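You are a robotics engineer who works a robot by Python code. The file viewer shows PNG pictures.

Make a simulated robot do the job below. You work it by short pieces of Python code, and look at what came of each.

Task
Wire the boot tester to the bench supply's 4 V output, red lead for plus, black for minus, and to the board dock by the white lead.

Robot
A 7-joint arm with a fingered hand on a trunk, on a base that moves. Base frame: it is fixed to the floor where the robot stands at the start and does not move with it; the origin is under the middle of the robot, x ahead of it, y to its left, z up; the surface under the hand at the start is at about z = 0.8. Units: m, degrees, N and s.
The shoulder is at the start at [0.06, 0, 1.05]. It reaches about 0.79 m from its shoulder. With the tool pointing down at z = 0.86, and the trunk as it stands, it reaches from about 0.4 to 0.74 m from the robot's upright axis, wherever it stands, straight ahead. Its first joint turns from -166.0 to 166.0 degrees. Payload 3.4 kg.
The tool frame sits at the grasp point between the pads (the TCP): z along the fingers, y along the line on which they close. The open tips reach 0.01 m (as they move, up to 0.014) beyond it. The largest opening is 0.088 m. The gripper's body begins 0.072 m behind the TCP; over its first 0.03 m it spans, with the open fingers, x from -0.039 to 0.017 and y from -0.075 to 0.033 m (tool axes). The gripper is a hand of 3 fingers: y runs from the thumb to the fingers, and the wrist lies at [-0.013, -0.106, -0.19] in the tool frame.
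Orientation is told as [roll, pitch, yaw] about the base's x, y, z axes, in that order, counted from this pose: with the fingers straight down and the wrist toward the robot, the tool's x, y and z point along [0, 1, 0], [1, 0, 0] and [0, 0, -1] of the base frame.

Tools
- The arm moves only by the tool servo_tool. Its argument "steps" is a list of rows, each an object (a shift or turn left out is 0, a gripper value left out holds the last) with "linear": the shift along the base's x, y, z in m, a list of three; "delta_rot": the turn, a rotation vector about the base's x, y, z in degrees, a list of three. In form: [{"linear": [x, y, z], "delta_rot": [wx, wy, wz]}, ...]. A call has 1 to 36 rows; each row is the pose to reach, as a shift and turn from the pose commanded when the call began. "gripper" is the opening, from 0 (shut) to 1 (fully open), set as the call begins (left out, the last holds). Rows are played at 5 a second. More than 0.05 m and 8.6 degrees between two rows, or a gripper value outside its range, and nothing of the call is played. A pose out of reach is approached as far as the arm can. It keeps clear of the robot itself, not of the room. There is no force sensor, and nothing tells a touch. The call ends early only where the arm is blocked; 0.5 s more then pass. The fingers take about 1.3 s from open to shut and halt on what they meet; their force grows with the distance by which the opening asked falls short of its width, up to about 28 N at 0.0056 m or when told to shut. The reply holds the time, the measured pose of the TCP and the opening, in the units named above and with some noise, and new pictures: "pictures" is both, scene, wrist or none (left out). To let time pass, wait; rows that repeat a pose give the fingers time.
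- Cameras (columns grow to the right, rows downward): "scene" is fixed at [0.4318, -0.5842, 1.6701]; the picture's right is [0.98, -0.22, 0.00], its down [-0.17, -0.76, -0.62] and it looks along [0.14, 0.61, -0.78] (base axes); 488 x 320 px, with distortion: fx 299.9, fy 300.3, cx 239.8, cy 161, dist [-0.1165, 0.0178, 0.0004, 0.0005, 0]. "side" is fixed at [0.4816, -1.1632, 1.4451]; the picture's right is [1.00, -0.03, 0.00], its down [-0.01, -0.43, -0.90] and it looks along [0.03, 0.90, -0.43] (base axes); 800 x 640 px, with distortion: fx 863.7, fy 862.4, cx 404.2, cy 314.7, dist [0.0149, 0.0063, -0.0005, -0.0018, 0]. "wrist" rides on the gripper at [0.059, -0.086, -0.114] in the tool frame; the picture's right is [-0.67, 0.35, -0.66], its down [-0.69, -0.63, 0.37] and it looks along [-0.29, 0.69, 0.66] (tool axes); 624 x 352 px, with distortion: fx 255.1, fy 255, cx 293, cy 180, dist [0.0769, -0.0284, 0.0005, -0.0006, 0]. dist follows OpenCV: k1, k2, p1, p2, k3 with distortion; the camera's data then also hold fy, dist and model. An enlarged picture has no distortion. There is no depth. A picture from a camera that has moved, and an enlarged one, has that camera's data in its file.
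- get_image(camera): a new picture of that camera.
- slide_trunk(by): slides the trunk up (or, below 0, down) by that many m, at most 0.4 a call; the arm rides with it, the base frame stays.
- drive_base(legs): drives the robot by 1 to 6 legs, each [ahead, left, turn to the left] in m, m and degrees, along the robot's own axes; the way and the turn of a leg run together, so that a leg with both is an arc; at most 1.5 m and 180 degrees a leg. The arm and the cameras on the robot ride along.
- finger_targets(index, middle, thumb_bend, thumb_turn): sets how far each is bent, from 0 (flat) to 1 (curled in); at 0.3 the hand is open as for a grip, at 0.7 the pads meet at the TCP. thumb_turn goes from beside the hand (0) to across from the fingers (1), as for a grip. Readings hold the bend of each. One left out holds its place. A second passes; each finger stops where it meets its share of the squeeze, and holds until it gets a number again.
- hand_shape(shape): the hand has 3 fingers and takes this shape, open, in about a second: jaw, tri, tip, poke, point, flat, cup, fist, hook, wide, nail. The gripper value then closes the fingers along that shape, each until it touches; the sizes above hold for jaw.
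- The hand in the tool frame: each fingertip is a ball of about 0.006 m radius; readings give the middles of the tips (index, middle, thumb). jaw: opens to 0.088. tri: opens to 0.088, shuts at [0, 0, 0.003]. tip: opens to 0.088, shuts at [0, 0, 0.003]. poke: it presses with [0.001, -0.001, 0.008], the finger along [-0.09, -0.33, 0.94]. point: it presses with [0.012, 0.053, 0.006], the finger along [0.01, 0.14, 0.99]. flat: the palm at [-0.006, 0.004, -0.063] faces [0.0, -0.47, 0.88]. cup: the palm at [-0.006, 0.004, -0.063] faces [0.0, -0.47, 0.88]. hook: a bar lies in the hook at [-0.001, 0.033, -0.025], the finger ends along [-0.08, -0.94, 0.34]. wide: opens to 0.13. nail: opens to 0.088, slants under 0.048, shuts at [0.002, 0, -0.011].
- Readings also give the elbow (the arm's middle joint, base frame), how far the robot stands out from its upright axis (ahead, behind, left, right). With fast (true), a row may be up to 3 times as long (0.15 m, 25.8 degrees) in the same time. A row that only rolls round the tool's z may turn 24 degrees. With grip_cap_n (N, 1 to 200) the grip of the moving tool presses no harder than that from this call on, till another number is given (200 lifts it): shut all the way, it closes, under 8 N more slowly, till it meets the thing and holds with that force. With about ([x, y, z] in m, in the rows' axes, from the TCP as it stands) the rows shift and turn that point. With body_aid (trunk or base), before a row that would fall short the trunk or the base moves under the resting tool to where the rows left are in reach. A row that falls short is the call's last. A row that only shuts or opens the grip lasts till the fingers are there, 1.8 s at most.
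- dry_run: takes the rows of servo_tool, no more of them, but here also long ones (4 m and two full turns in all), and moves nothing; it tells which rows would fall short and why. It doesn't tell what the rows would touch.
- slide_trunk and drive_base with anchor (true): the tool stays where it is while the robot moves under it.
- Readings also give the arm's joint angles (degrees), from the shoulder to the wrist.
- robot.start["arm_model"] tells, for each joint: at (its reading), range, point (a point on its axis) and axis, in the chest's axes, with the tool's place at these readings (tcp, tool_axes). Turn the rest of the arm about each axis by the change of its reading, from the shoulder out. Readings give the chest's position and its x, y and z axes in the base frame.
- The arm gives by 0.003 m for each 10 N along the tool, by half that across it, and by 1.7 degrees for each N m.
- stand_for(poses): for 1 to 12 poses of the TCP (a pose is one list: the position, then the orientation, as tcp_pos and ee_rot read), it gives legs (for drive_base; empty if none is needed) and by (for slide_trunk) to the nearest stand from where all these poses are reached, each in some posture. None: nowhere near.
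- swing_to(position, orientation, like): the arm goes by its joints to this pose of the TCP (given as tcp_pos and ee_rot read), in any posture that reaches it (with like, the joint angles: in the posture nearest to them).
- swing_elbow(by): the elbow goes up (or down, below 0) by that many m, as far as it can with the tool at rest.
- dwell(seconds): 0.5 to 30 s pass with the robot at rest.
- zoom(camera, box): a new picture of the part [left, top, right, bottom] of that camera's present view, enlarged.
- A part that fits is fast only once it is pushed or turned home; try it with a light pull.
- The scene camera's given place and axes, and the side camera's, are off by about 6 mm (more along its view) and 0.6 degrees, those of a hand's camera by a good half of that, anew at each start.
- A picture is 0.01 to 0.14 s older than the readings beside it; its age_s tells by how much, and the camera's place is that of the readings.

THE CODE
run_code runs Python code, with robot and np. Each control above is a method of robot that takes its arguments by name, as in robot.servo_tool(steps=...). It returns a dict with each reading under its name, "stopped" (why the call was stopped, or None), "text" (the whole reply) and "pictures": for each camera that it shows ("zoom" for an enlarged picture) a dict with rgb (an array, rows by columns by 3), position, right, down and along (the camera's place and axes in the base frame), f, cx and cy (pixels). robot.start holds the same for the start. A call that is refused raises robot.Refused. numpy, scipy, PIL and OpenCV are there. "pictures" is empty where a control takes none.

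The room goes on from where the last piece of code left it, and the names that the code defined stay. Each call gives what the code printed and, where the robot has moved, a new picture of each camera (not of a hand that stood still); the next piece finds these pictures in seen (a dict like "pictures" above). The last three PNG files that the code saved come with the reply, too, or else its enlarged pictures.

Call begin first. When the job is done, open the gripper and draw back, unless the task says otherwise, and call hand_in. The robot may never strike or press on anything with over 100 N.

Request:
begin()

```text
The code runs in /workdir/runs/start0.
time_s: 0.0
tcp_pos: [0.3091, -0.2434, 1.1502]
ee_rot: [0.0, 0.1, 0.0]
gripper_width: 0.0875
shape: jaw
bend: [0.3, 0.3, 0.3, 0.97]
fingertips: [[0.0055, 0.0488, 0.0018], [-0.0085, 0.0504, 0.0032], [-0.0005, -0.0502, 0.0012]]
joint angles: [-12.0, -24.6, -54.6, 102.2, 5.9, 65.2, -46.1]
elbow: [-0.0217, -0.0475, 1.2923]
trunk travel left (down, up): [-0.523, 0.067]
robot x, y, heading: [0.0018, 0.0018, -0.2]
stands out: [0.372, 0.245, 0.237, 0.307]
chest position: [-0.0013, -0.0007, 1.049]
chest axes: [[1.0, 0.0, 0.0008], [0.0, 1.0, -0.0002], [-0.0008, 0.0002, 1.0]]
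at 0 s; pictures: scene, wrist, side
```

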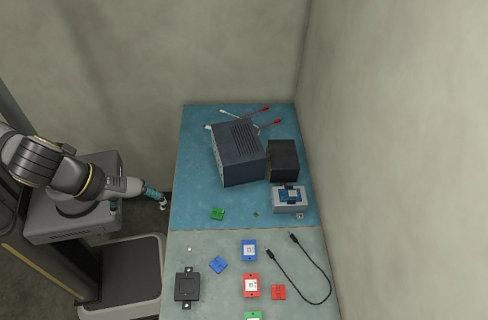

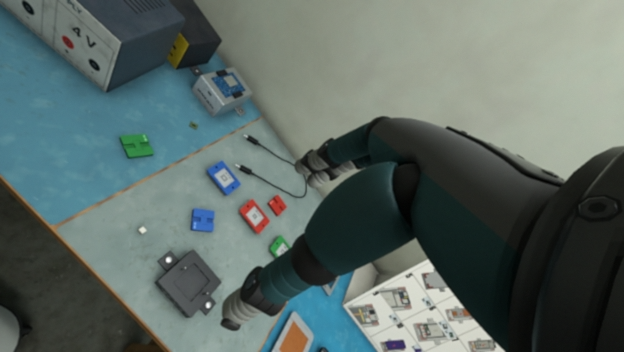

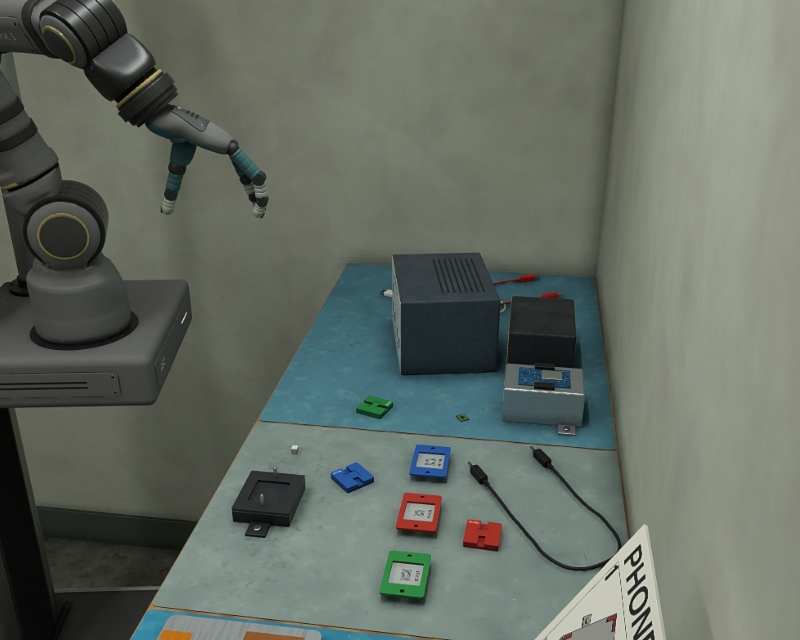

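```python
print(robot.start.keys())
print(robot.start['arm_model'])
from PIL import Image
import cv2
def sv(img,name):
    Image.fromarray(np.asarray(img).astype(np.uint8)).save(name)
r=robot.zoom(camera='scene',box=[180,90,320,230]); sv(r['pictures']['zoom']['rgb'],'a.png'); print({k:(v if k!='rgb' else v.shape) for k,v in r['pictures']['zoom'].items()})
r=robot.zoom(camera='side',box=[360,230,620,450]); sv(r['pictures']['zoom']['rgb'],'b.png')
r=robot.zoom(camera='wrist',box=[0,0,270,152]); sv(r['pictures']['zoom']['rgb'],'c.png')
print(r['text'])
```

```text
dict_keys(['stopped', 'text', 'time_s', 'tcp_pos', 'ee_rot', 'gripper_width', 'shape', 'bend', 'fingertips', 'joint angles', 'elbow', 'trunk travel left (down, up)', 'robot x, y, heading', 'stands out', 'chest position', 'chest axes', 'pictures', 'arm_model'])
{'at': [-12.04, -24.59, -54.6, 102.19, 5.86, 65.17, -46.06], 'range': [[-164.0, 164.0], [-84.0, 118.0], [-147.0, 147.0], [2.0, 147.0], [-164.0, 164.0], [-115.0, 115.0], [-172.0, 172.0]], 'point': [[0.0608, -0.0001, -0.1532], [0.0609, -0.0002, 0.0003], [0.0292, -0.007, 0.0714], [-0.0214, -0.0464, 0.2454], [0.0451, -0.1192, 0.2818], [0.2047, -0.2572, 0.2909], [0.2468, -0.2572, 0.2349]], 'axis': [[-0.0008, 0.0002, -1.0], [-0.2086, 0.978, 0.0003], [-0.4062, -0.087, 0.9096], [0.6043, 0.7211, 0.3388], [0.7557, -0.6535, 0.0429], [0.5754, 0.6938, 0.433], [0.6011, 0.0002, -0.7992]], 'slides': [False, False, False, False, False, False, False], 'tcp': [0.3104, -0.2445, 0.101], 'tool_axes': [[-0.0001, 1.0, 0.0002], [1.0, 0.0001, -0.0009], [-0.0009, 0.0002, -1.0]]}
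{'position': array([ 0.4318, -0.5842,  1.6701]), 'right': array([ 0.9756, -0.2197,  0.    ]), 'down': array([-0.1716, -0.762 , -0.6245]), 'along': array([ 0.1372,  0.6092, -0.781 ]), 'f': 678.7, 'cx': 220.2, 'cy': 162.8, 'age_s': 0.037, 'rgb': (321, 488, 3)}
2.36 times; it has an f, cx and cy of its own
at 0 s; pictures: a.png, b.png, c.png
```

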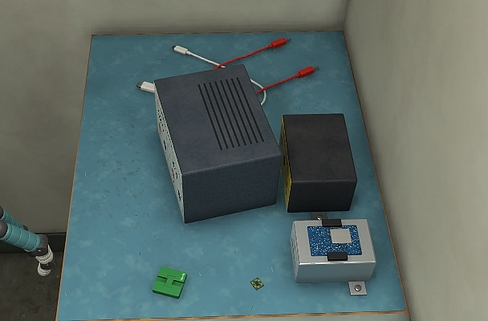

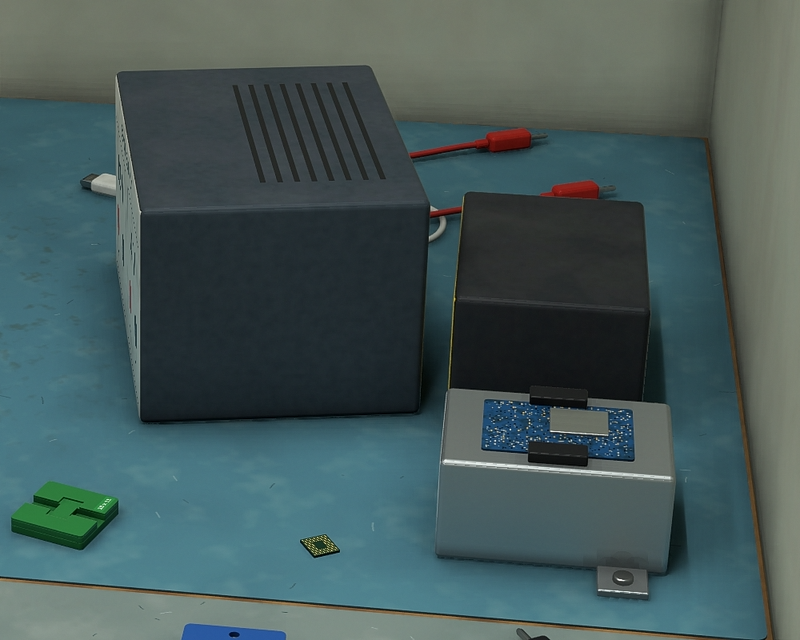

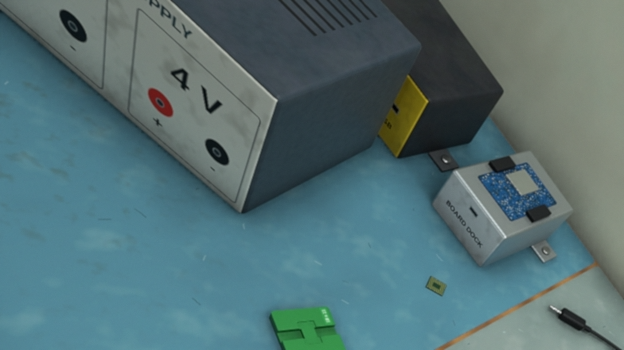

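```python
from scipy.spatial.transform import Rotation as Rot
np.set_printoptions(precision=4,suppress=True)
print({k:(v if k!='rgb' else v.shape) for k,v in robot.start['pictures']['wrist'].items()})
print({k:(v if k!='rgb' else v.shape) for k,v in robot.start['pictures']['scene'].items()})
def ray(p,u,v):
    fy=p.get('fy',p['f'])
    if 'dist' in p and p['dist'] is not None:
        K=np.array([[p['f'],0,p['cx']],[0,fy,p['cy']],[0,0,1.]])
        xy=cv2.undistortPoints(np.array([[[u,v]]],float),K,np.array(p['dist'],float))[0,0]
    else:
        xy=np.array([(u-p['cx'])/p['f'],(v-p['cy'])/fy])
    d=np.array(p['right'])*xy[0]+np.array(p['down'])*xy[1]+np.array(p['along'])
    return np.array(p['position']),d/np.linalg.norm(d)
def onz(p,u,v,z=0.8):
    o,d=ray(p,u,v); return o+d*(z-o[2])/d[2]
def onplane(p,u,v,p0,n):
    o,d=ray(p,u,v); return o+d*np.dot(np.array(p0)-o,n)/np.dot(d,n)
def tri(obs,verbose=False):
    A=np.zeros((3,3));b=np.zeros(3);R=[]
    for p,u,v in obs:
        o,d=ray(p,u,v);M=np.eye(3)-np.outer(d,d);A+=M;b+=M@o;R.append((o,M))
    X=np.linalg.solve(A,b)
    return X,np.array([np.linalg.norm(M@(X-o)) for o,M in R])
def proj(p,X):
    X=np.atleast_2d(np.array(X,float))-np.array(p['position'])
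    c=np.stack([X@np.array(p['right']),X@np.array(p['down']),X@np.array(p['along'])],1)
    fy=p.get('fy',p['f'])
    K=np.array([[p['f'],0,p['cx']],[0,fy,p['cy']],[0,0,1.]])
    dist=np.array(p['dist'],float) if p.get('dist') is not None else np.zeros(5)
    return cv2.projectPoints(c,np.zeros(3),np.zeros(3),K,dist)[0][:,0,:]
Z={}
def zm(cam,box,name):
    r=robot.zoom(camera=cam,box=[int(b) for b in box]); p=r['pictures']['zoom']; Z[name]=p; sv(p['rgb'],name+'.png'); return p
S0=robot.start['pictures']
for n,(u,v) in dict(tl=(183,104),tr=(294,103),bl=(160,320),br=(343,320),supFR=(224,186),supBR=(265,179),tesFR=(270,182),dockF=(273,212),dockB=(309,212)).items():
    print(n,onz(S0['scene'],u,v))
zm('scene',[200,95,300,160],'s1')
zm('scene',[245,130,325,225],'s2')
zm('scene',[255,225,345,315],'s3')
```

```text
{'position': array([ 0.2228, -0.1861,  1.2644]), 'right': array([ 0.3478, -0.6694,  0.6566]), 'down': array([-0.6297, -0.6855, -0.3653]), 'along': array([ 0.6946, -0.2864, -0.6599]), 'f': 255.1, 'cx': 293.0, 'cy': 180.0, 'fy': 255.0, 'dist': array([ 0.0769, -0.0284,  0.0005, -0.0006,  0.    ]), 'model': 'radial', 'age_s': 0.034, 'rgb': (352, 624, 3)}
{'position': array([ 0.4318, -0.5842,  1.6701]), 'right': array([ 0.9756, -0.2197,  0.    ]), 'down': array([-0.1716, -0.762 , -0.6245]), 'along': array([ 0.1372,  0.6092, -0.781 ]), 'f': 299.9, 'cx': 239.8, 'cy': 161.0, 'fy': 300.3, 'dist': array([-0.1165,  0.0178,  0.0004,  0.0005,  0.    ]), 'model': 'radial', 'age_s': 0.037, 'rgb': (320, 488, 3)}
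tl [0.4102 0.4645 0.8   ]
tr [0.8915 0.3627 0.8   ]
bl [ 0.2551 -0.3915  0.8   ]
br [ 0.7357 -0.5018  0.8   ]
supFR [ 0.5064 -0.0021  0.8   ]
supBR [ 0.6539 -0.0048  0.8   ]
tesFR [ 0.6677 -0.0212  0.8   ]
dockF [ 0.644  -0.1384  0.8   ]
dockB [ 0.76   -0.1654  0.8   ]
at 0 s; pictures: s1.png, s2.png, s3.png
```

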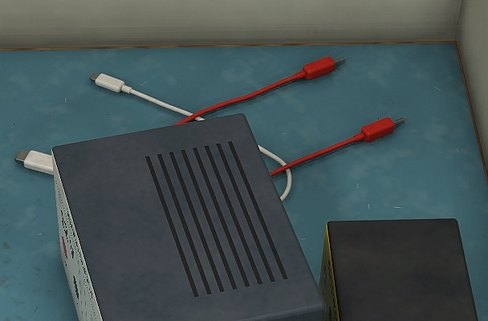

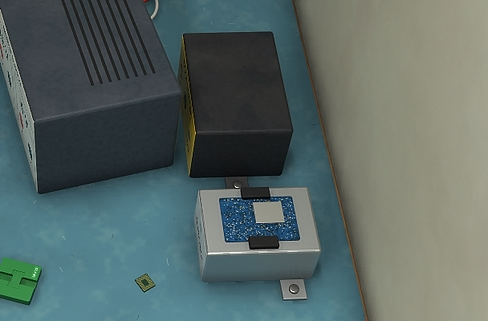

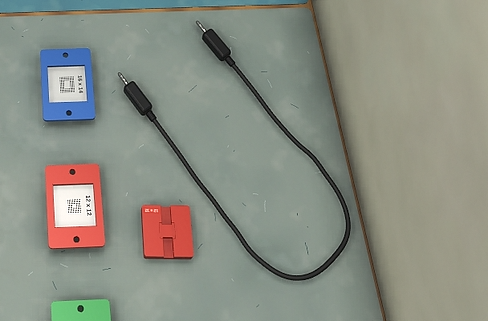

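```python
R0=np.array([[0,1,0],[1,0,0],[0,0,-1.]]).T
def rpy2R(e): return Rot.from_euler('xyz',e,degrees=True).as_matrix()@R0
def R2rpy(R): return Rot.from_matrix(R@R0.T).as_euler('xyz',degrees=True)
class St: pass
st=St(); st.last=robot.start
st.p=np.array(robot.start['tcp_pos']); st.R=rpy2R(robot.start['ee_rot'])
def upd(r,resync=False):
    st.last=r
    if resync or r.get('stopped'):
        st.p=np.array(r['tcp_pos']); st.R=rpy2R(r['ee_rot'])
    return r
def show(r=None):
    r=r or st.last
    print('t',r['time_s'],'tcp',r['tcp_pos'],'rot',r['ee_rot'],'w',r['gripper_width'],'stopped',r['stopped'],'\n  q',r['joint angles'],'elbow',r['elbow'],'trunk',r['trunk travel left (down, up)'],'base',r['robot x, y, heading'])
def mkrows(way,p0,Ra,step=0.03,astep=6):
    rows=[];pp=p0.copy();RR=Ra.copy()
    for p,R in way:
        p=np.array(p,float); R=RR if R is None else R
        rv=Rot.from_matrix(R@RR.T).as_rotvec()
        n=max(1,int(np.ceil(np.linalg.norm(p-pp)/step-1e-6)),int(np.ceil(np.degrees(np.linalg.norm(rv))/astep-1e-6)))
        for i in range(1,n+1):
            rows.append((pp+(p-pp)*i/n,Rot.from_rotvec(rv*i/n).as_matrix()@RR))
        pp=p;RR=R
    return rows
def rel(rows,p0,Ra):
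    return [dict(linear=[float(x) for x in p-p0],delta_rot=[float(x) for x in np.degrees(Rot.from_matrix(R@Ra.T).as_rotvec())]) for p,R in rows]
def path(way,step=0.03,astep=6,**kw):
    rows=mkrows(way,st.p,st.R,step,astep)
    while rows:
        ch=rows[:36];rows=rows[36:]
        r=robot.servo_tool(steps=rel(ch,st.p,st.R),**kw)
        st.p,st.R=ch[-1][0].copy(),ch[-1][1].copy()
        upd(r)
        if r['stopped']:
            print('STOPPED',r['stopped']);print(r['text']);break
    return r
def go(p=None,R=None,**kw):
    return path([(st.p if p is None else p,R)],**kw)
def dry(way,step=0.1,astep=20):
    rows=mkrows(way,st.p,st.R,step,astep)
    r=robot.dry_run(steps=rel(rows[:36],st.p,st.R)); print(r['text']); return r
P={}
def pic(cam,name):
    r=robot.get_image(camera=cam); p=r['pictures'][cam]; P[name]=p; sv(p['rgb'],name+'.png'); return p
dry([([0.38,0.12,1.10],None)])
r=go([0.38,0.12,1.10]); print(r['text'])
```

```text
every row is in reach
fingertips at the last pose, as now bent (base frame): [[0.429, 0.124, 1.099], [0.43, 0.11, 1.098], [0.33, 0.119, 1.1]]
time_s: 4.0
tcp_pos: [0.3814, 0.1212, 1.1001]
ee_rot: [0.0, 0.0, 0.0]
gripper_width: 0.0876
shape: jaw
bend: [0.3, 0.3, 0.3, 0.97]
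fingertips: [[0.0055, 0.0488, 0.0018], [-0.0085, 0.0504, 0.0032], [-0.0005, -0.0502, 0.0012]]
joint angles: [2.0, -25.4, 21.3, 121.8, -4.2, 47.0, 22.2]
elbow: [-0.0224, 0.0147, 1.2977]
joints allow a turn about the tool's z of: [100.0, -150.0]
trunk travel left (down, up): [-0.523, 0.067]
robot x, y, heading: [0.0018, 0.0018, -0.2]
stands out: [0.445, 0.245, 0.238, 0.237]
chest position: [-0.0012, -0.0002, 1.049]
chest axes: [[1.0, 0.0, 0.0007], [0.0, 1.0, -0.0007], [-0.0007, 0.0007, 1.0]]
at 4 s; pictures: scene, wrist, side
```

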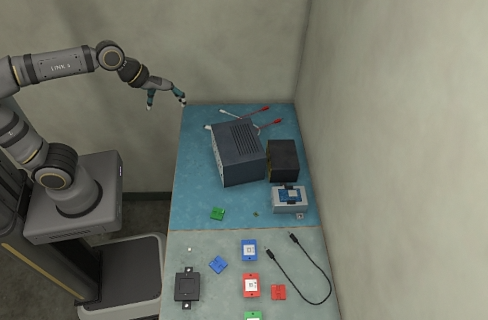

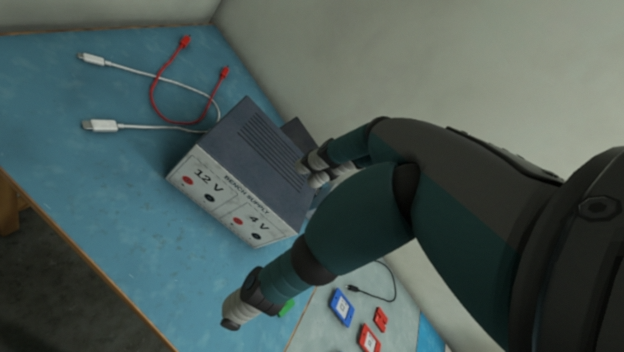

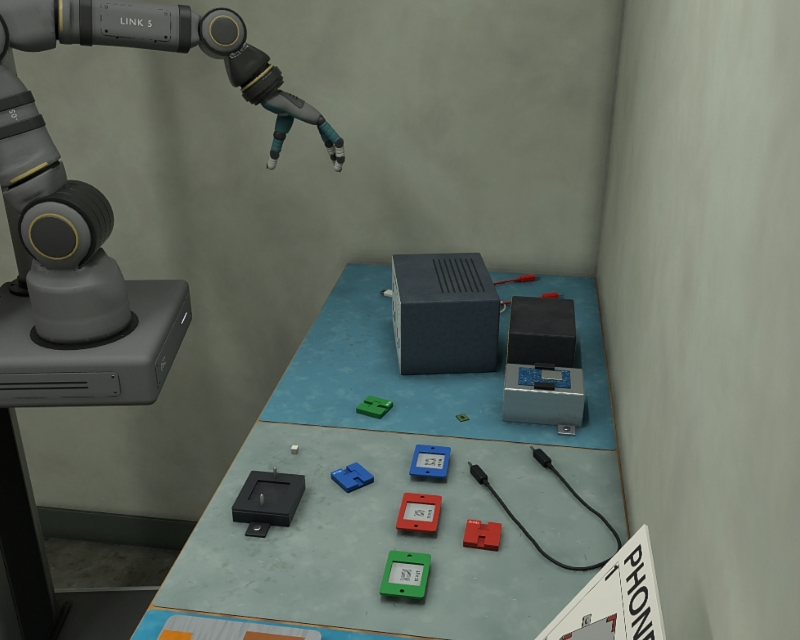

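```python
P['w1']=seen['wrist']
zm('wrist',[60,20,260,140],'w1a')
zm('wrist',[150,130,330,260],'w1b')
for n,(u,v) in dict(usbA=(100,125),usbC=(92,59),red1=(185,42),red2=(224,72),supFL=(165,177),supFR=(256,248)).items():
    print(n,onz(P['w1'],u,v))
```

```text
usbA [0.5171 0.3149 0.8   ]
usbC [0.5948 0.4023 0.8   ]
red1 [0.789  0.3765 0.8   ]
red2 [0.818  0.2881 0.8   ]
supFL [0.5187 0.2027 0.8   ]
supFR [0.5268 0.001  0.8   ]
at 4 s; pictures: w1a.png, w1b.png
```

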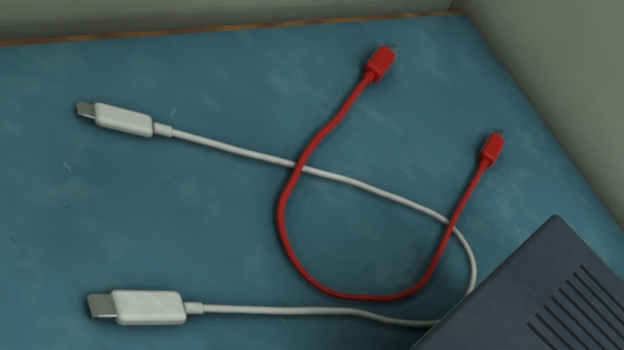

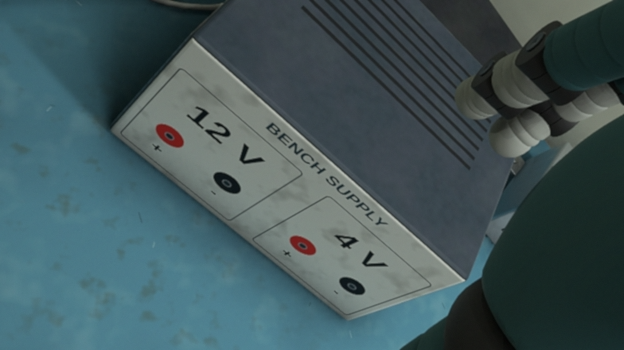

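```python
for i in range(4):
    r=robot.get_image(camera='wrist'); p=r['pictures']['wrist']; print(r.get('tcp_pos'),r.get('ee_rot'),p['position'],p['along'],p['right'])
print(r['text'])
for i in range(3):
    r=robot.dwell(seconds=0.5); print(r['tcp_pos'],r['ee_rot'],r['robot x, y, heading'],r['joint angles'])
zm('side',[380,235,600,411],'sdA')
zm('scene',[200,110,320,189],'scA')
```

```text
None None [0.295  0.181  1.2121] [ 0.6952 -0.2864 -0.6593] [ 0.3475 -0.6691  0.6569]
None None [0.295  0.181  1.2121] [ 0.6952 -0.2864 -0.6593] [ 0.3475 -0.6691  0.6569]
None None [0.295  0.181  1.2121] [ 0.6952 -0.2864 -0.6593] [ 0.3475 -0.6691  0.6569]
None None [0.295  0.181  1.2121] [ 0.6952 -0.2864 -0.6593] [ 0.3475 -0.6691  0.6569]
taken
[0.3815, 0.121, 1.1002] [0.0, 0.0, 0.0] [0.0018, 0.0018, -0.2] [2.0, -25.4, 21.3, 121.8, -4.2, 47.0, 22.1]
[0.3815, 0.121, 1.1002] [0.0, 0.0, 0.0] [0.0018, 0.0018, -0.2] [2.0, -25.4, 21.3, 121.8, -4.2, 47.0, 22.1]
[0.3815, 0.121, 1.1002] [-0.1, 0.0, 0.0] [0.0018, 0.0018, -0.2] [2.0, -25.4, 21.3, 121.8, -4.2, 47.0, 22.1]
at 6 s; pictures: scene, wrist, side, sdA.png, scA.png
```

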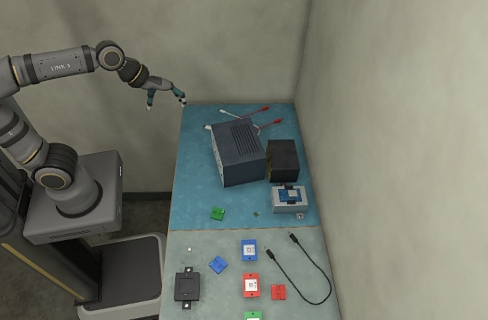

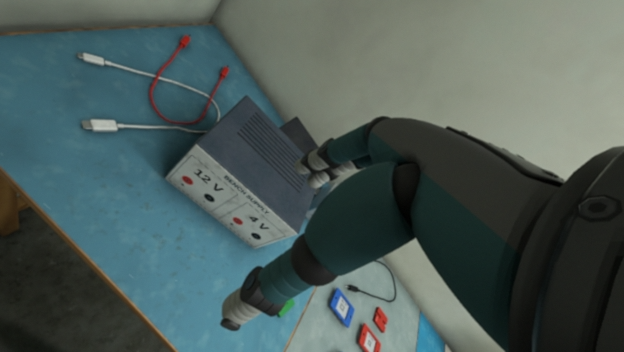

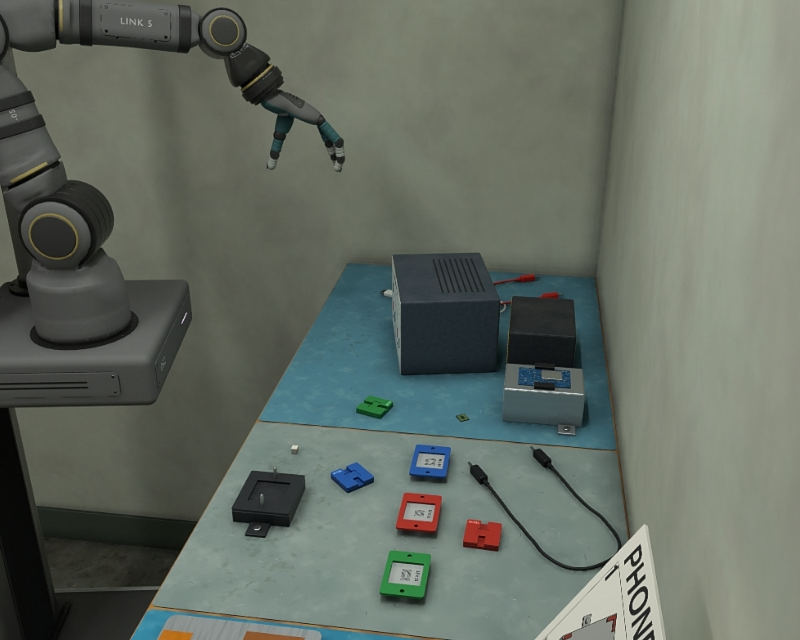

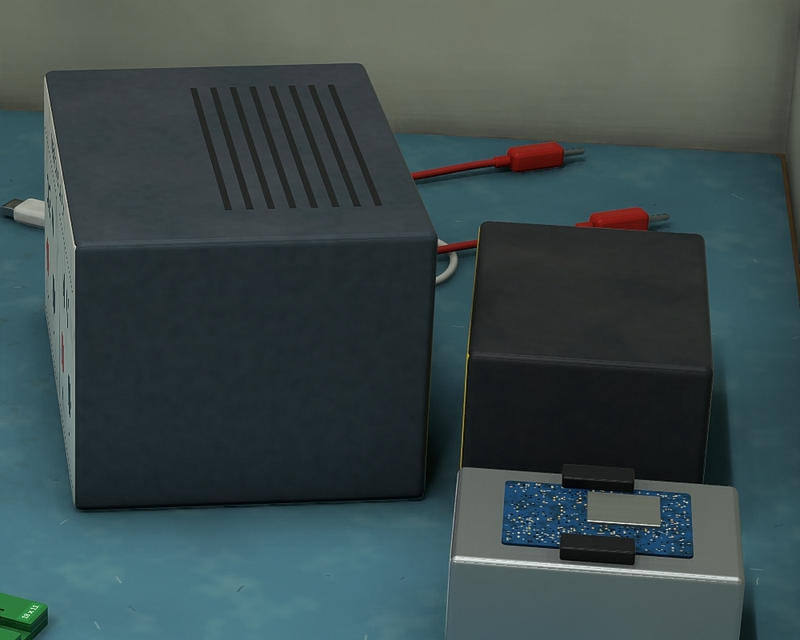

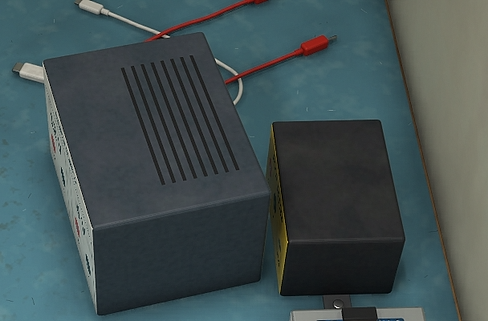

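```python
a,b=Z['sdA'],Z['scA']
pts=dict(supTFR=((76,247),(93,227)),supTBR=((436,237),(271,194)),supTFL=((46,72),(43,60)),supTBL=((362,63),(203,32)),supBFR=((76,509),(98,315)),supBBR=((424,497),(261,282)),
tesTFR=((469,356),(288,241)),tesTBR=((712,370),(405,239)),tesTFL=((481,222),(273,121)),tesTBL=((704,235),(380,120)),red2tip=((669,217),(336,37)))
for n,(u,v) in pts.items():
    print(n,*tri([(a,*u),(b,*v)]))
```

```text
supTFR [ 0.5105 -0.0047  0.9181] [0.0033 0.0033]
supTBR [ 0.6567 -0.0041  0.9197] [0.0039 0.0039]
supTFL [0.502  0.1866 0.9199] [0.0035 0.0035]
supTBL [0.6482 0.1896 0.9209] [0.0037 0.0037]
supBFR [ 0.5096 -0.0077  0.7983] [0.004 0.004]
supBBR [ 0.6564 -0.0061  0.8   ] [0.0045 0.0045]
tesTFR [ 0.6703 -0.0196  0.8731] [0.0039 0.0039]
tesTBR [ 0.7653 -0.0401  0.875 ] [0.0045 0.0045]
tesTFL [0.6947 0.1119 0.8743] [0.0036 0.0036]
tesTBL [0.7896 0.0917 0.875 ] [0.0048 0.0048]
red2tip [0.8163 0.2751 0.8021] [0.0051 0.0051]
at 6 s; pictures: none, as the robot has not moved
```

```python
def plen(p,pts,z=0.803):
    X=np.array([onz(p,u,v,z) for u,v in pts]); return X,np.linalg.norm(np.diff(X,axis=0),axis=1)
X,l=plen(Z['s3'],[(120,72),(126,84),(147,110),(155,120),(185,166),(215,208),(245,244),(270,267),(295,277),(318,272),(338,255),(348,228),(343,200),(325,172),(300,145),(265,107),(235,66),(225,58),(205,31),(197,21)]);print('black',X[[0,1,2,3,-4,-3,-2,-1]],l,l.sum())
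X,l=plen(Z['w1a'],[(394,42),(388,48),(372,74),(365,84),(335,120),(308,150),(288,188),(281,220),(292,257),(320,285),(355,298),(395,297),(425,280),(445,240),(462,203),(481,170),(486,163),(499,134),(502,128)]);print('red',X[[0,1,2,3,-4,-3,-2,-1]],l,l.sum())
X,l=plen(Z['w1a'],[(77,109),(96,113),(153,127),(172,132),(240,150),(300,168),(350,181),(410,203),(450,223),(470,252),(473,285),(455,315),(430,323),(390,320),(355,311),(280,310),(203,308),(185,307),(113,306),(88,305)]);print('white',X[[0,1,2,3,-4,-3,-2,-1]],l,l.sum())
```

```text
black [[ 0.5858 -0.2479  0.803 ]
 [ 0.588  -0.26    0.803 ]
 [ 0.5996 -0.287   0.803 ]
 [ 0.6039 -0.2971  0.803 ]
 [ 0.6896 -0.2655  0.803 ]
 [ 0.6833 -0.2562  0.803 ]
 [ 0.674  -0.227   0.803 ]
 [ 0.6699 -0.2157  0.803 ]] [0.0122 0.0294 0.011  0.0458 0.0407 0.0353 0.0249 0.0203 0.0194 0.0224
 0.024  0.0222 0.0254 0.0288 0.0421 0.0439 0.0112 0.0307 0.0119] 0.5017265939465089
red [[0.8165 0.3861 0.803 ]
 [0.8063 0.3837 0.803 ]
 [0.7724 0.3714 0.803 ]
 [0.7594 0.3671 0.803 ]
 [0.7879 0.2776 0.803 ]
 [0.7981 0.2798 0.803 ]
 [0.8356 0.2926 0.803 ]
 [0.844  0.2953 0.803 ]] [0.0105 0.036  0.0137 0.0491 0.0381 0.0374 0.0259 0.0253 0.0215 0.0206
 0.0266 0.0289 0.0423 0.042  0.0435 0.0105 0.0396 0.0088] 0.5203620451253856
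white [[0.5792 0.4122 0.803 ]
 [0.5855 0.4073 0.803 ]
 [0.6045 0.3906 0.803 ]
 [0.6111 0.3845 0.803 ]
 [0.5393 0.2971 0.803 ]
 [0.5328 0.3021 0.803 ]
 [0.5071 0.3195 0.803 ]
 [0.4991 0.3253 0.803 ]] [0.008  0.0253 0.0089 0.0342 0.0334 0.0307 0.0402 0.0294 0.0244 0.0281
 0.033  0.0215 0.027  0.0215 0.0434 0.0387 0.0083 0.031  0.0099] 0.49699644841170315
at 6 s; pictures: none, as the robot has not moved
```

```python
import time, pickle
w=robot.start['pictures']['wrist']; Rs=rpy2R(robot.start['ee_rot'])
w=P['w1']; 
r=robot.dwell(seconds=0.5); upd(r); w=robot.get_image(camera='wrist')['pictures']['wrist']
Rt=rpy2R(r['ee_rot']); 
CAM_t=Rt.T@(w['position']-np.array(r['tcp_pos'])); CAM_R=Rt.T@np.stack([w['right'],w['down'],w['along']],1)
print(CAM_t,CAM_R.T)
def viewpose(T,R,d,uv=(190,150)):
    dc=np.array([(uv[0]-293)/255.,(uv[1]-180)/255.,1]);dc/=np.linalg.norm(dc)
    C=np.array(T)-d*(R@CAM_R@dc)
    return C-R@CAM_t
def ori(yaw,tilt=0,head=0):
    # yaw about z, then lean the fingers toward heading 'head' by tilt
    R=rpy2R([0,0,yaw]); ax=np.array([np.sin(np.radians(head)),-np.cos(np.radians(head)),0])
    return Rot.from_rotvec(np.radians(tilt)*ax).as_matrix()@R
def wz(X,fac,name,cam='wrist'):
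    p=robot.get_image(camera=cam)['pictures'][cam]
    u,v=proj(p,X)[0]; H,W=p['rgb'].shape[:2]; w_,h_=W/fac,H/fac
    l=min(max(u-w_/2,0),W-w_); t=min(max(v-h_/2,0),H-h_)
    return zm(cam,[round(l),round(t),round(l+w_),round(t+h_)],name)
for yaw,tilt,T,d in [(0,0,(0.60,-0.12,0.8),0.33),(-45,0,(0.60,-0.12,0.8),0.36),(-90,20,(0.60,-0.14,0.8),0.36),(45,0,(0.60,-0.12,0.8),0.3),(0,15,(0.51,0.09,0.84),0.25)]:
    R=ori(yaw,tilt); p=viewpose(T,R,d); print(yaw,tilt,p,R2rpy(R))
```

```text
[ 0.0597 -0.0864 -0.1121] [[-0.67    0.3475 -0.6559]
 [-0.6853 -0.6292  0.3668]
 [-0.2853  0.6953  0.6597]]
0 0 [ 0.4951 -0.1998  0.956 ] [0. 0. 0.]
-45 0 [ 0.4558 -0.0912  0.9804] [  0.   0. -45.]
-90 20 [ 0.4616 -0.0177  0.9416] [ 20.   0. -90.]
45 0 [ 0.5932 -0.237   0.9316] [ 0.  0. 45.]
0 15 [0.4299 0.0151 0.9128] [  0. -15.   0.]
at 6 s; pictures: scene, wrist, side
```

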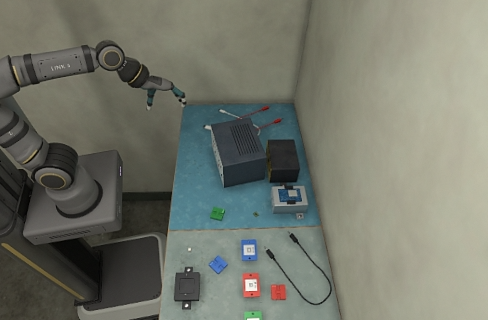

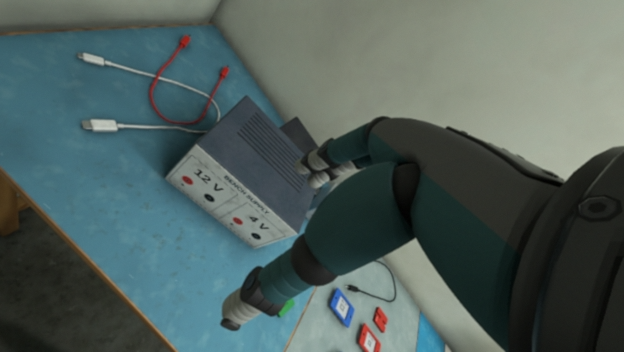

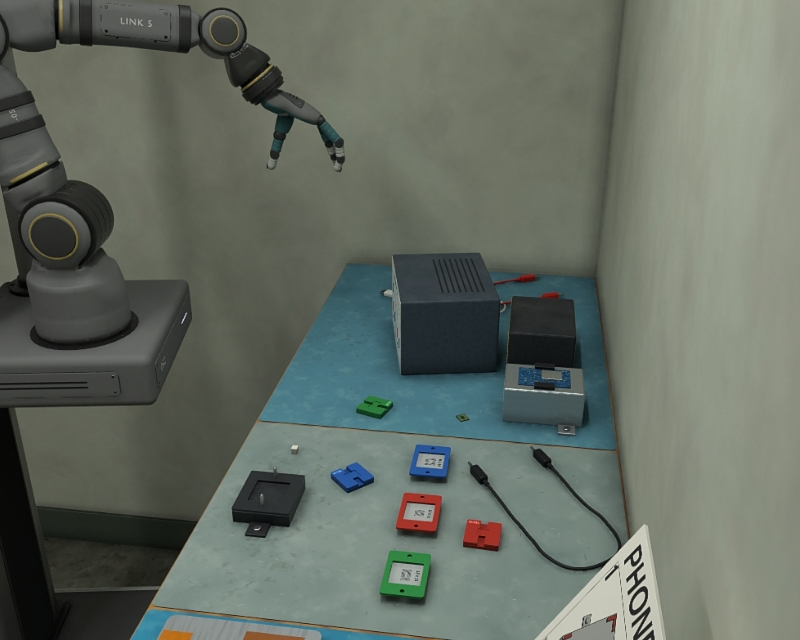

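```python
V={}
def snap(name,tiles=((0,0,208,117),(104,58,312,175),(0,117,208,234),(104,150,312,267),(190,0,398,117),(0,235,208,352))):
    r=upd(robot.dwell(seconds=0.5))
    full=robot.get_image(camera='wrist')['pictures']['wrist']
    ts=[robot.zoom(camera='wrist',box=list(b))['pictures']['zoom'] for b in tiles]
    V[name]=dict(full=full,tiles=ts,r={k:r[k] for k in ('tcp_pos','ee_rot','joint angles','robot x, y, heading','fingertips')})
    P[name]=full
    return V[name]
def sheet(ims,name,cols=2):
    ims=[np.asarray(i) for i in ims]
    H=max(i.shape[0] for i in ims);W=max(i.shape[1] for i in ims)
    rows=(len(ims)+cols-1)//cols
    out=np.zeros((rows*H,cols*W,3),np.uint8)
    for k,i in enumerate(ims): out[(k//cols)*H:(k//cols)*H+i.shape[0],(k%cols)*W:(k%cols)*W+i.shape[1]]=i
    sv(out,name+'.png')
path([([0.45,-0.15,1.08],None),([0.495,-0.20,0.97],None)]); show()
v=snap('c0'); sheet([t['rgb'] for t in v['tiles']],'c0t')
print({k:x for k,x in v['tiles'][1].items() if k!='rgb'})
```

```text
t 10.5 tcp [0.4974, -0.2017, 0.9727] rot [0.0, 0.1, 0.0] w 0.0876 stopped None 
  q [10.6, 18.4, -25.9, 103.4, 49.0, 37.1, -67.3] elbow [0.1667, -0.0363, 1.286] trunk [-0.523, 0.067] base [0.0018, 0.0018, -0.2]
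{'position': array([ 0.4092, -0.1424,  1.0855]), 'right': array([ 0.3483, -0.6694,  0.6562]), 'down': array([-0.6302, -0.6854, -0.3647]), 'along': array([ 0.6939, -0.2866, -0.6606]), 'f': 774.8, 'cx': 560.9, 'cy': 365.1, 'age_s': 0.041}
at 11 s; pictures: scene, wrist, side, c0t.png
```

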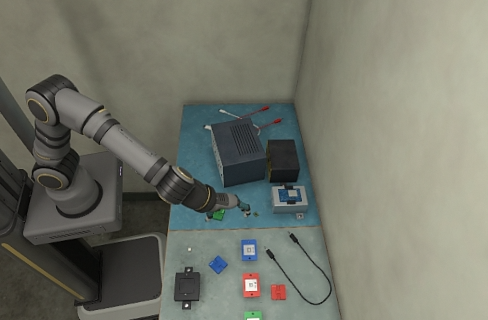

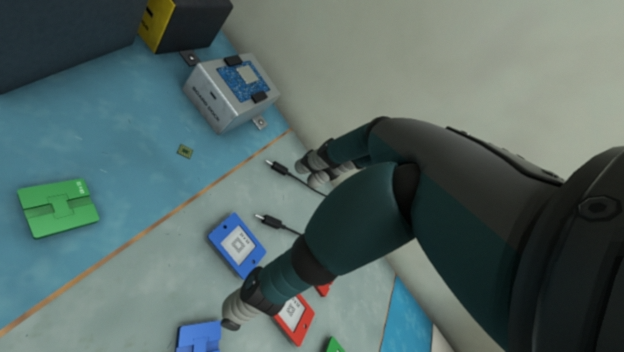

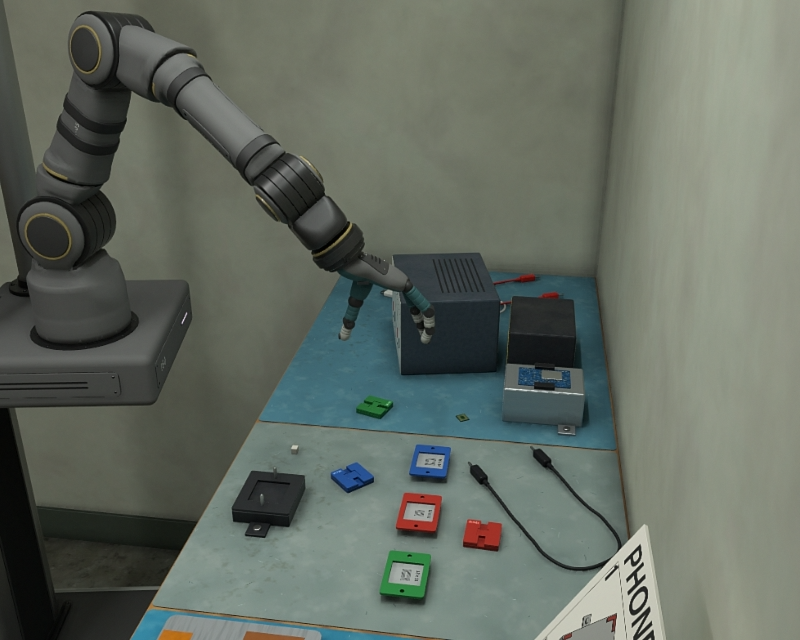

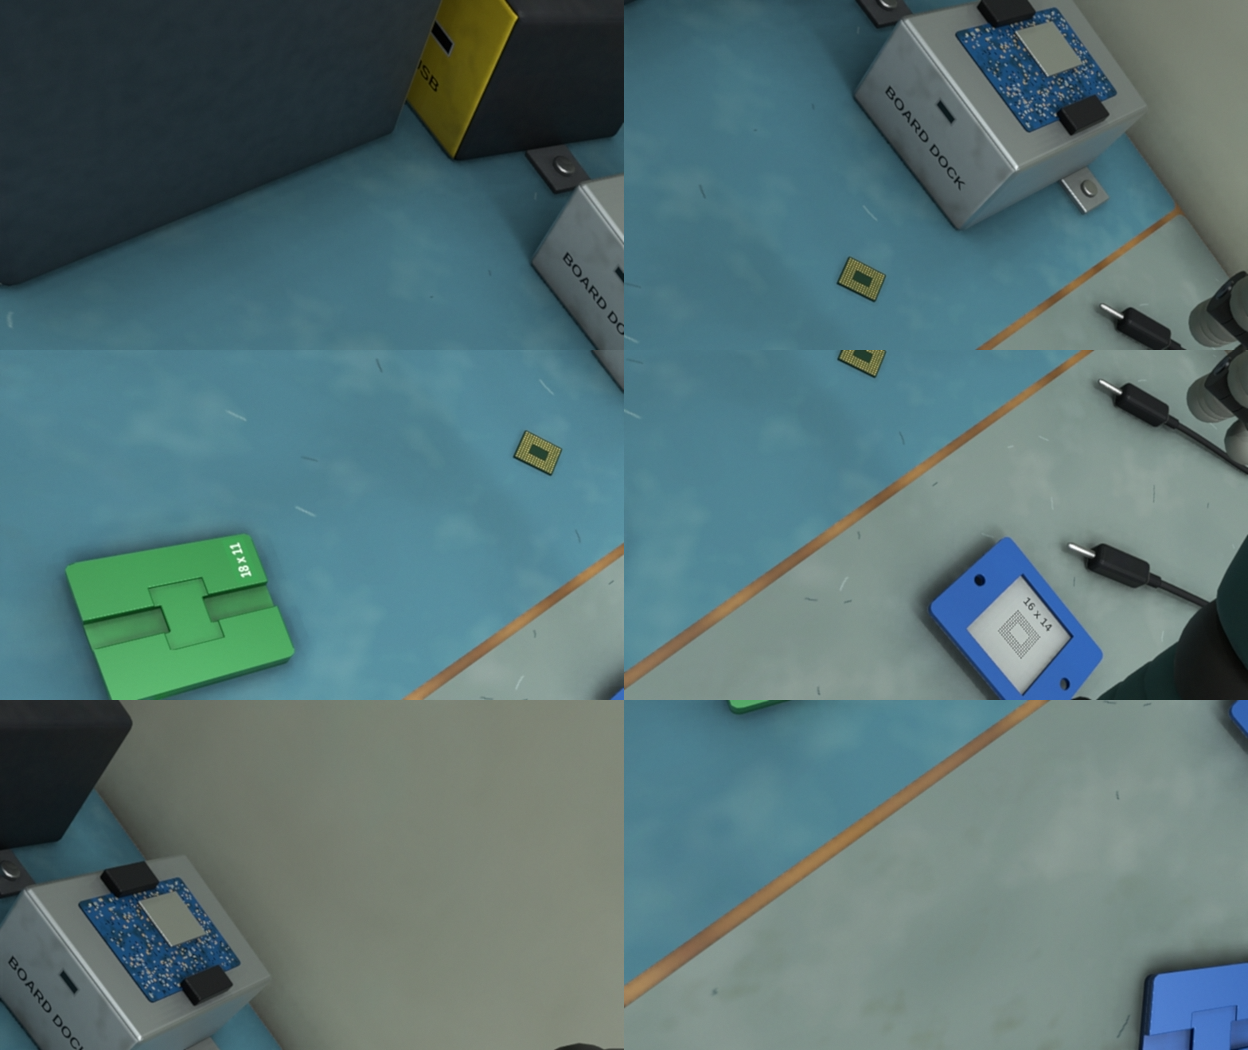

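```python
V['c0']['cmd']=(st.p.copy(),st.R.copy())
_snap=snap
def snap(name,**kw):
    v=_snap(name,**kw); v['cmd']=(st.p.copy(),st.R.copy())
    f=v['full']; Rm=rpy2R(v['r']['ee_rot'])
    print(name,'meas-cmd',np.array(v['r']['tcp_pos'])-st.p,'cam in meas tool',Rm.T@(f['position']-v['r']['tcp_pos']),'cam in cmd tool',st.R.T@(f['position']-st.p),v['r']['joint angles'])
    return v
go([0.50,-0.26,0.97]); snap('c1')
go([0.59,-0.25,0.96],ori(40)); snap('c2')
go([0.47,-0.14,1.0],ori(-20)); snap('c3')
go([0.46,-0.10,1.0],ori(-50)); snap('c4')
sheet([V[k]['full']['rgb'] for k in ('c1','c2','c3','c4')],'cs')
```

```text
c1 meas-cmd [-0.0003 -0.0027  0.0007] cam in meas tool [ 0.0597 -0.0888 -0.1122] cam in cmd tool [ 0.057  -0.0893 -0.1127] [19.2, 26.7, -25.7, 92.5, 52.4, 44.4, -72.5]
c2 meas-cmd [-0.0006 -0.0025 -0.0006] cam in meas tool [ 0.0599 -0.0854 -0.1142] cam in cmd tool [ 0.058  -0.0878 -0.1136] [32.5, 67.3, -15.1, 23.9, 50.5, 82.8, -81.1]
c3 meas-cmd [ 0.0016  0.0003 -0.001 ] cam in meas tool [ 0.0574 -0.0868 -0.1128] cam in cmd tool [ 0.0585 -0.086  -0.1112] [-15.8, 1.5, -36.8, 117.8, 3.2, 23.9, -3.4]
c4 meas-cmd [ 0.0012 -0.0016 -0.0002] cam in meas tool [ 0.0604 -0.0873 -0.1143] cam in cmd tool [ 0.0606 -0.0852 -0.114 ] [-23.6, 0.5, -28.7, 118.3, -40.3, 40.8, 71.5]
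at 21 s; pictures: scene, wrist, side, cs.png
```

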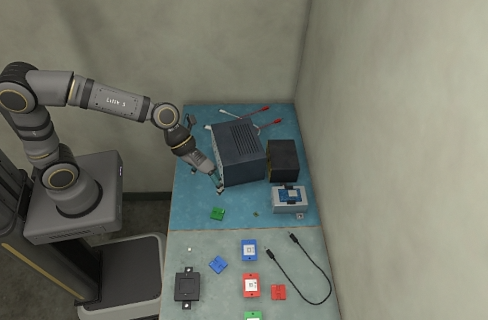

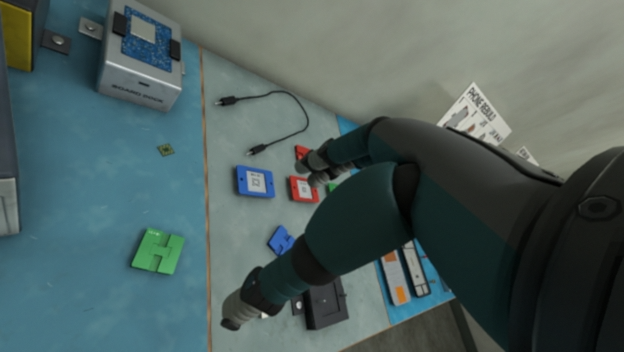

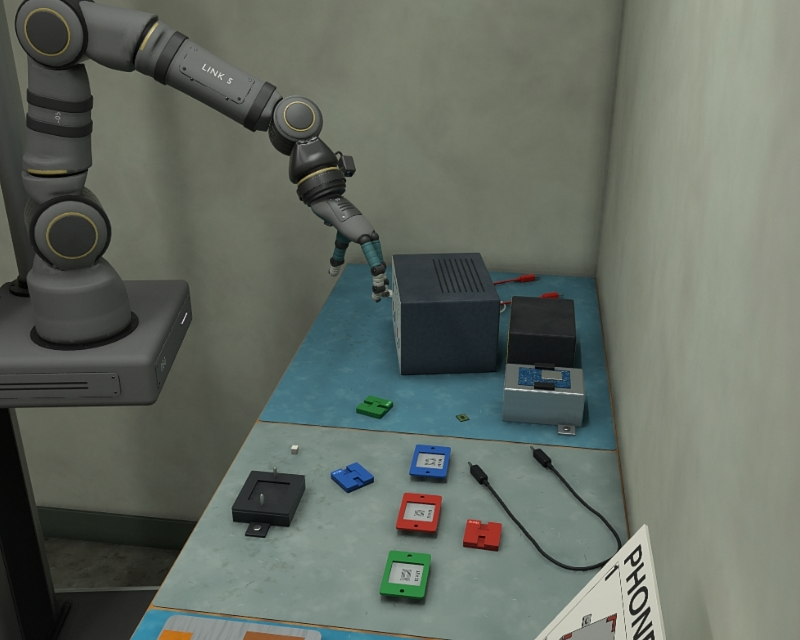

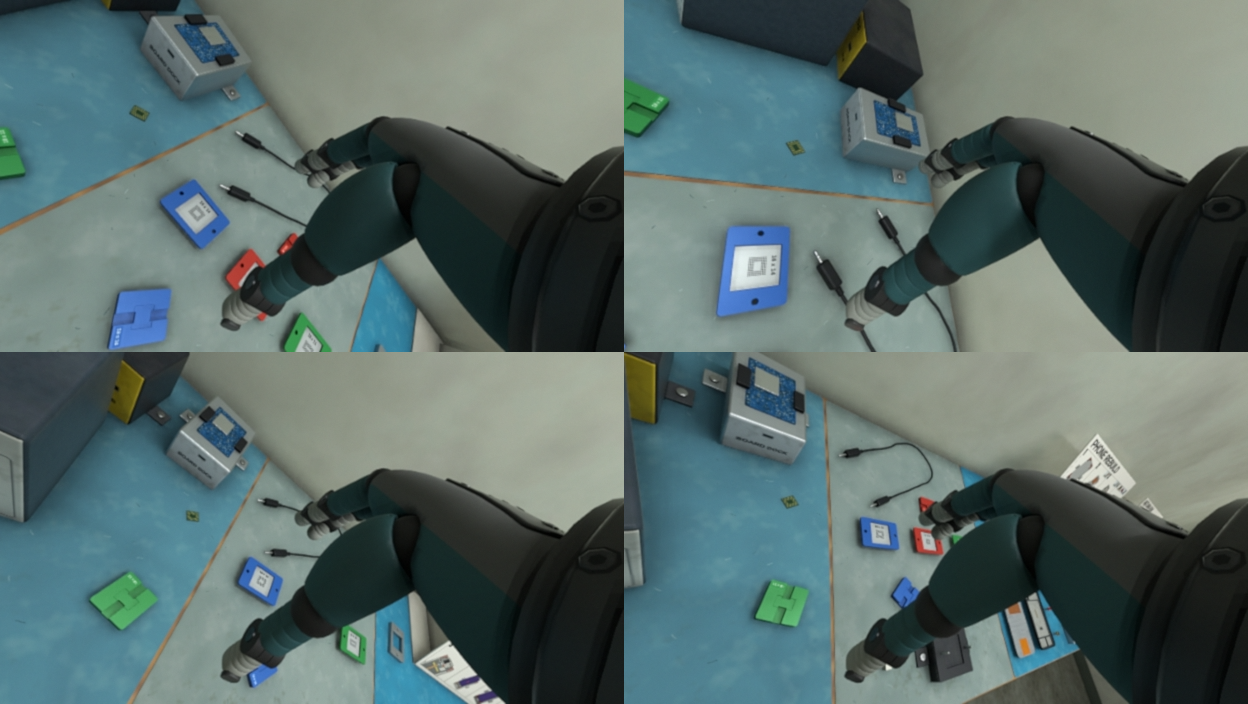

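```python
go([0.50,-0.08,1.02],ori(-90,20)); snap('c5')
go([0.56,-0.10,1.0],ori(-100,30,-11)); snap('c6')
go([0.56,-0.18,0.95],ori(-80,30,-11)); snap('c7')
go([0.50,-0.20,0.93],ori(-40,20,-11)); snap('c8')
sheet([V[k]['full']['rgb'] for k in ('c5','c6','c7','c8')],'cs'); show()
```

```text
c5 meas-cmd [0.0006 0.0004 0.0022] cam in meas tool [ 0.0577 -0.0859 -0.1137] cam in cmd tool [ 0.0593 -0.0862 -0.1155] [-28.2, 9.0, -26.0, 108.1, -43.0, 55.3, 122.5]
c6 meas-cmd [ 0.0014 -0.0005  0.0016] cam in meas tool [ 0.0581 -0.0867 -0.1148] cam in cmd tool [ 0.0596 -0.0869 -0.1154] [-28.7, 24.5, -31.0, 97.1, -41.4, 50.3, 136.3]
c7 meas-cmd [-0.0021 -0.0008  0.004 ] cam in meas tool [ 0.0596 -0.0872 -0.1135] cam in cmd tool [ 0.0597 -0.0862 -0.1176] [-26.8, 29.1, -42.1, 109.3, -65.2, 21.8, 141.7]
c8 meas-cmd [ 0.0006 -0.0003  0.0012] cam in meas tool [ 0.0578 -0.0863 -0.1133] cam in cmd tool [ 0.0587 -0.0852 -0.114 ] [25.3, 14.5, 1.4, 126.1, -156.0, 17.0, 172.9]
t 29.4 tcp [0.5006, -0.2003, 0.9312] rot [9.9, -17.4, -41.7] w 0.0876 stopped None 
  q [25.3, 14.5, 1.4, 126.1, -156.0, 17.0, 172.9] elbow [0.1477, -0.0449, 1.292] trunk [-0.523, 0.067] base [0.0018, 0.0018, -0.2]
at 29 s; pictures: scene, wrist, side, cs.png
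```

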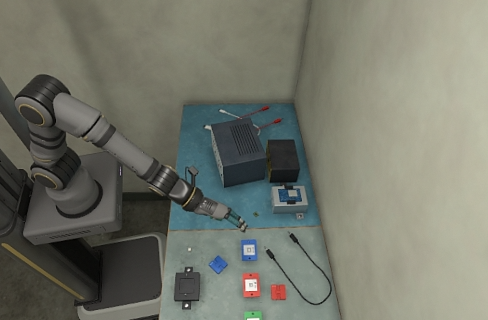

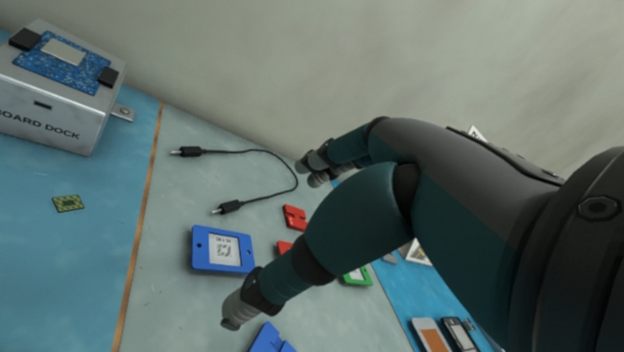

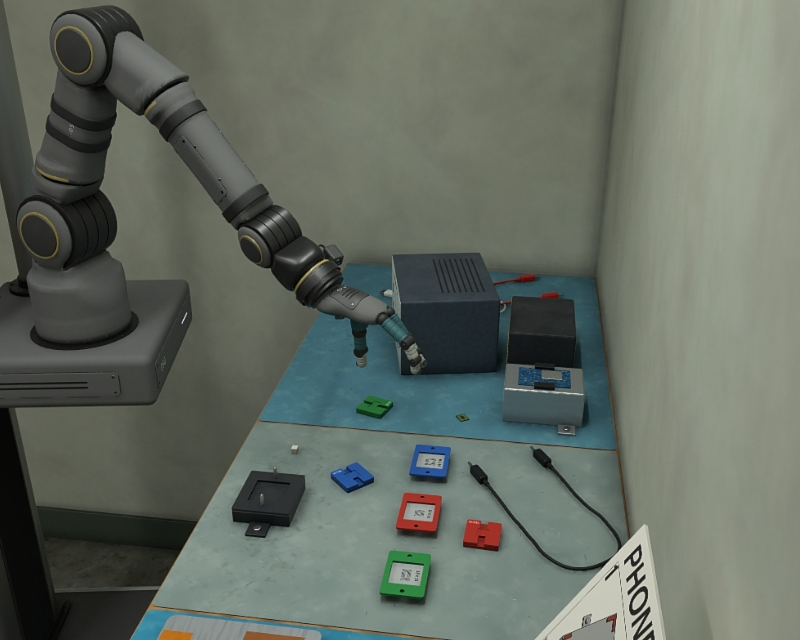

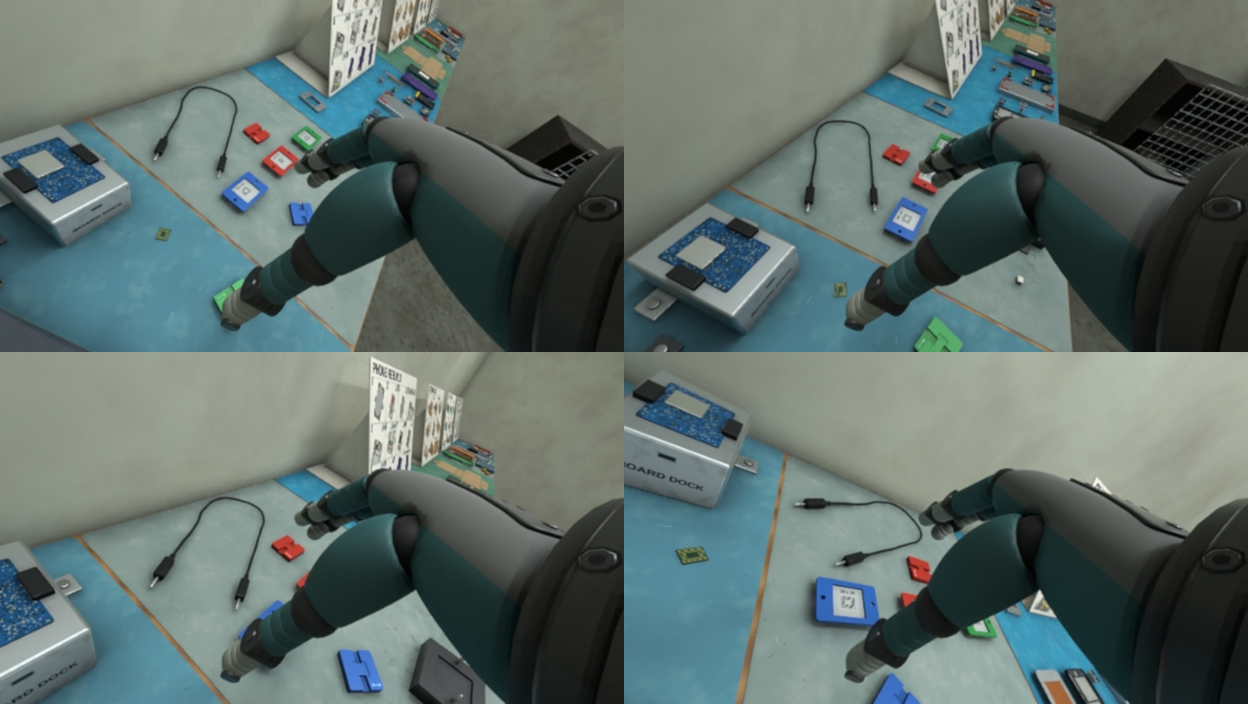

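```python
def pin(p,X):
    X=np.asarray(X,float)-p['position']
    z=X@p['along']; return p['cx']+p['f']*(X@p['right'])/z, p['cy']+p.get('fy',p['f'])*(X@p['down'])/z, z
def rect(tiles,O,e1,e2,nx,ny,res):
    jj,ii=np.meshgrid(np.arange(nx),np.arange(ny))
    X=np.array(O)+res*(jj[...,None]*np.array(e1)+ii[...,None]*np.array(e2))
    out=np.zeros((ny,nx,3),np.uint8); best=np.zeros((ny,nx)); idx=-np.ones((ny,nx),int)
    for k,t in enumerate(tiles):
        u,v,z=pin(t,X); H,W=t['rgb'].shape[:2]
        m=np.minimum(np.minimum(u,W-1-u),np.minimum(v,H-1-v))*(z>0)
        sel=m>best
        im=cv2.remap(np.ascontiguousarray(t['rgb']),u.astype(np.float32),v.astype(np.float32),cv2.INTER_LINEAR)
        out[sel]=im[sel]; best[sel]=m[sel]; idx[sel]=k
    return out,idx
res=0.0004
O=np.array([0.38,0.04,0.8]);e1=np.array([1.,0,0]);e2=np.array([0,-1.,0]);nx,ny=1100,1350
RC={k:rect(V[k]['tiles'],O,e1,e2,nx,ny,res) for k in V}
sheet([cv2.resize(RC[k][0],None,fx=.4,fy=.4,interpolation=cv2.INTER_AREA) for k in V],'rc',cols=3)
```

```text
at 29 s; pictures: rc.png
```

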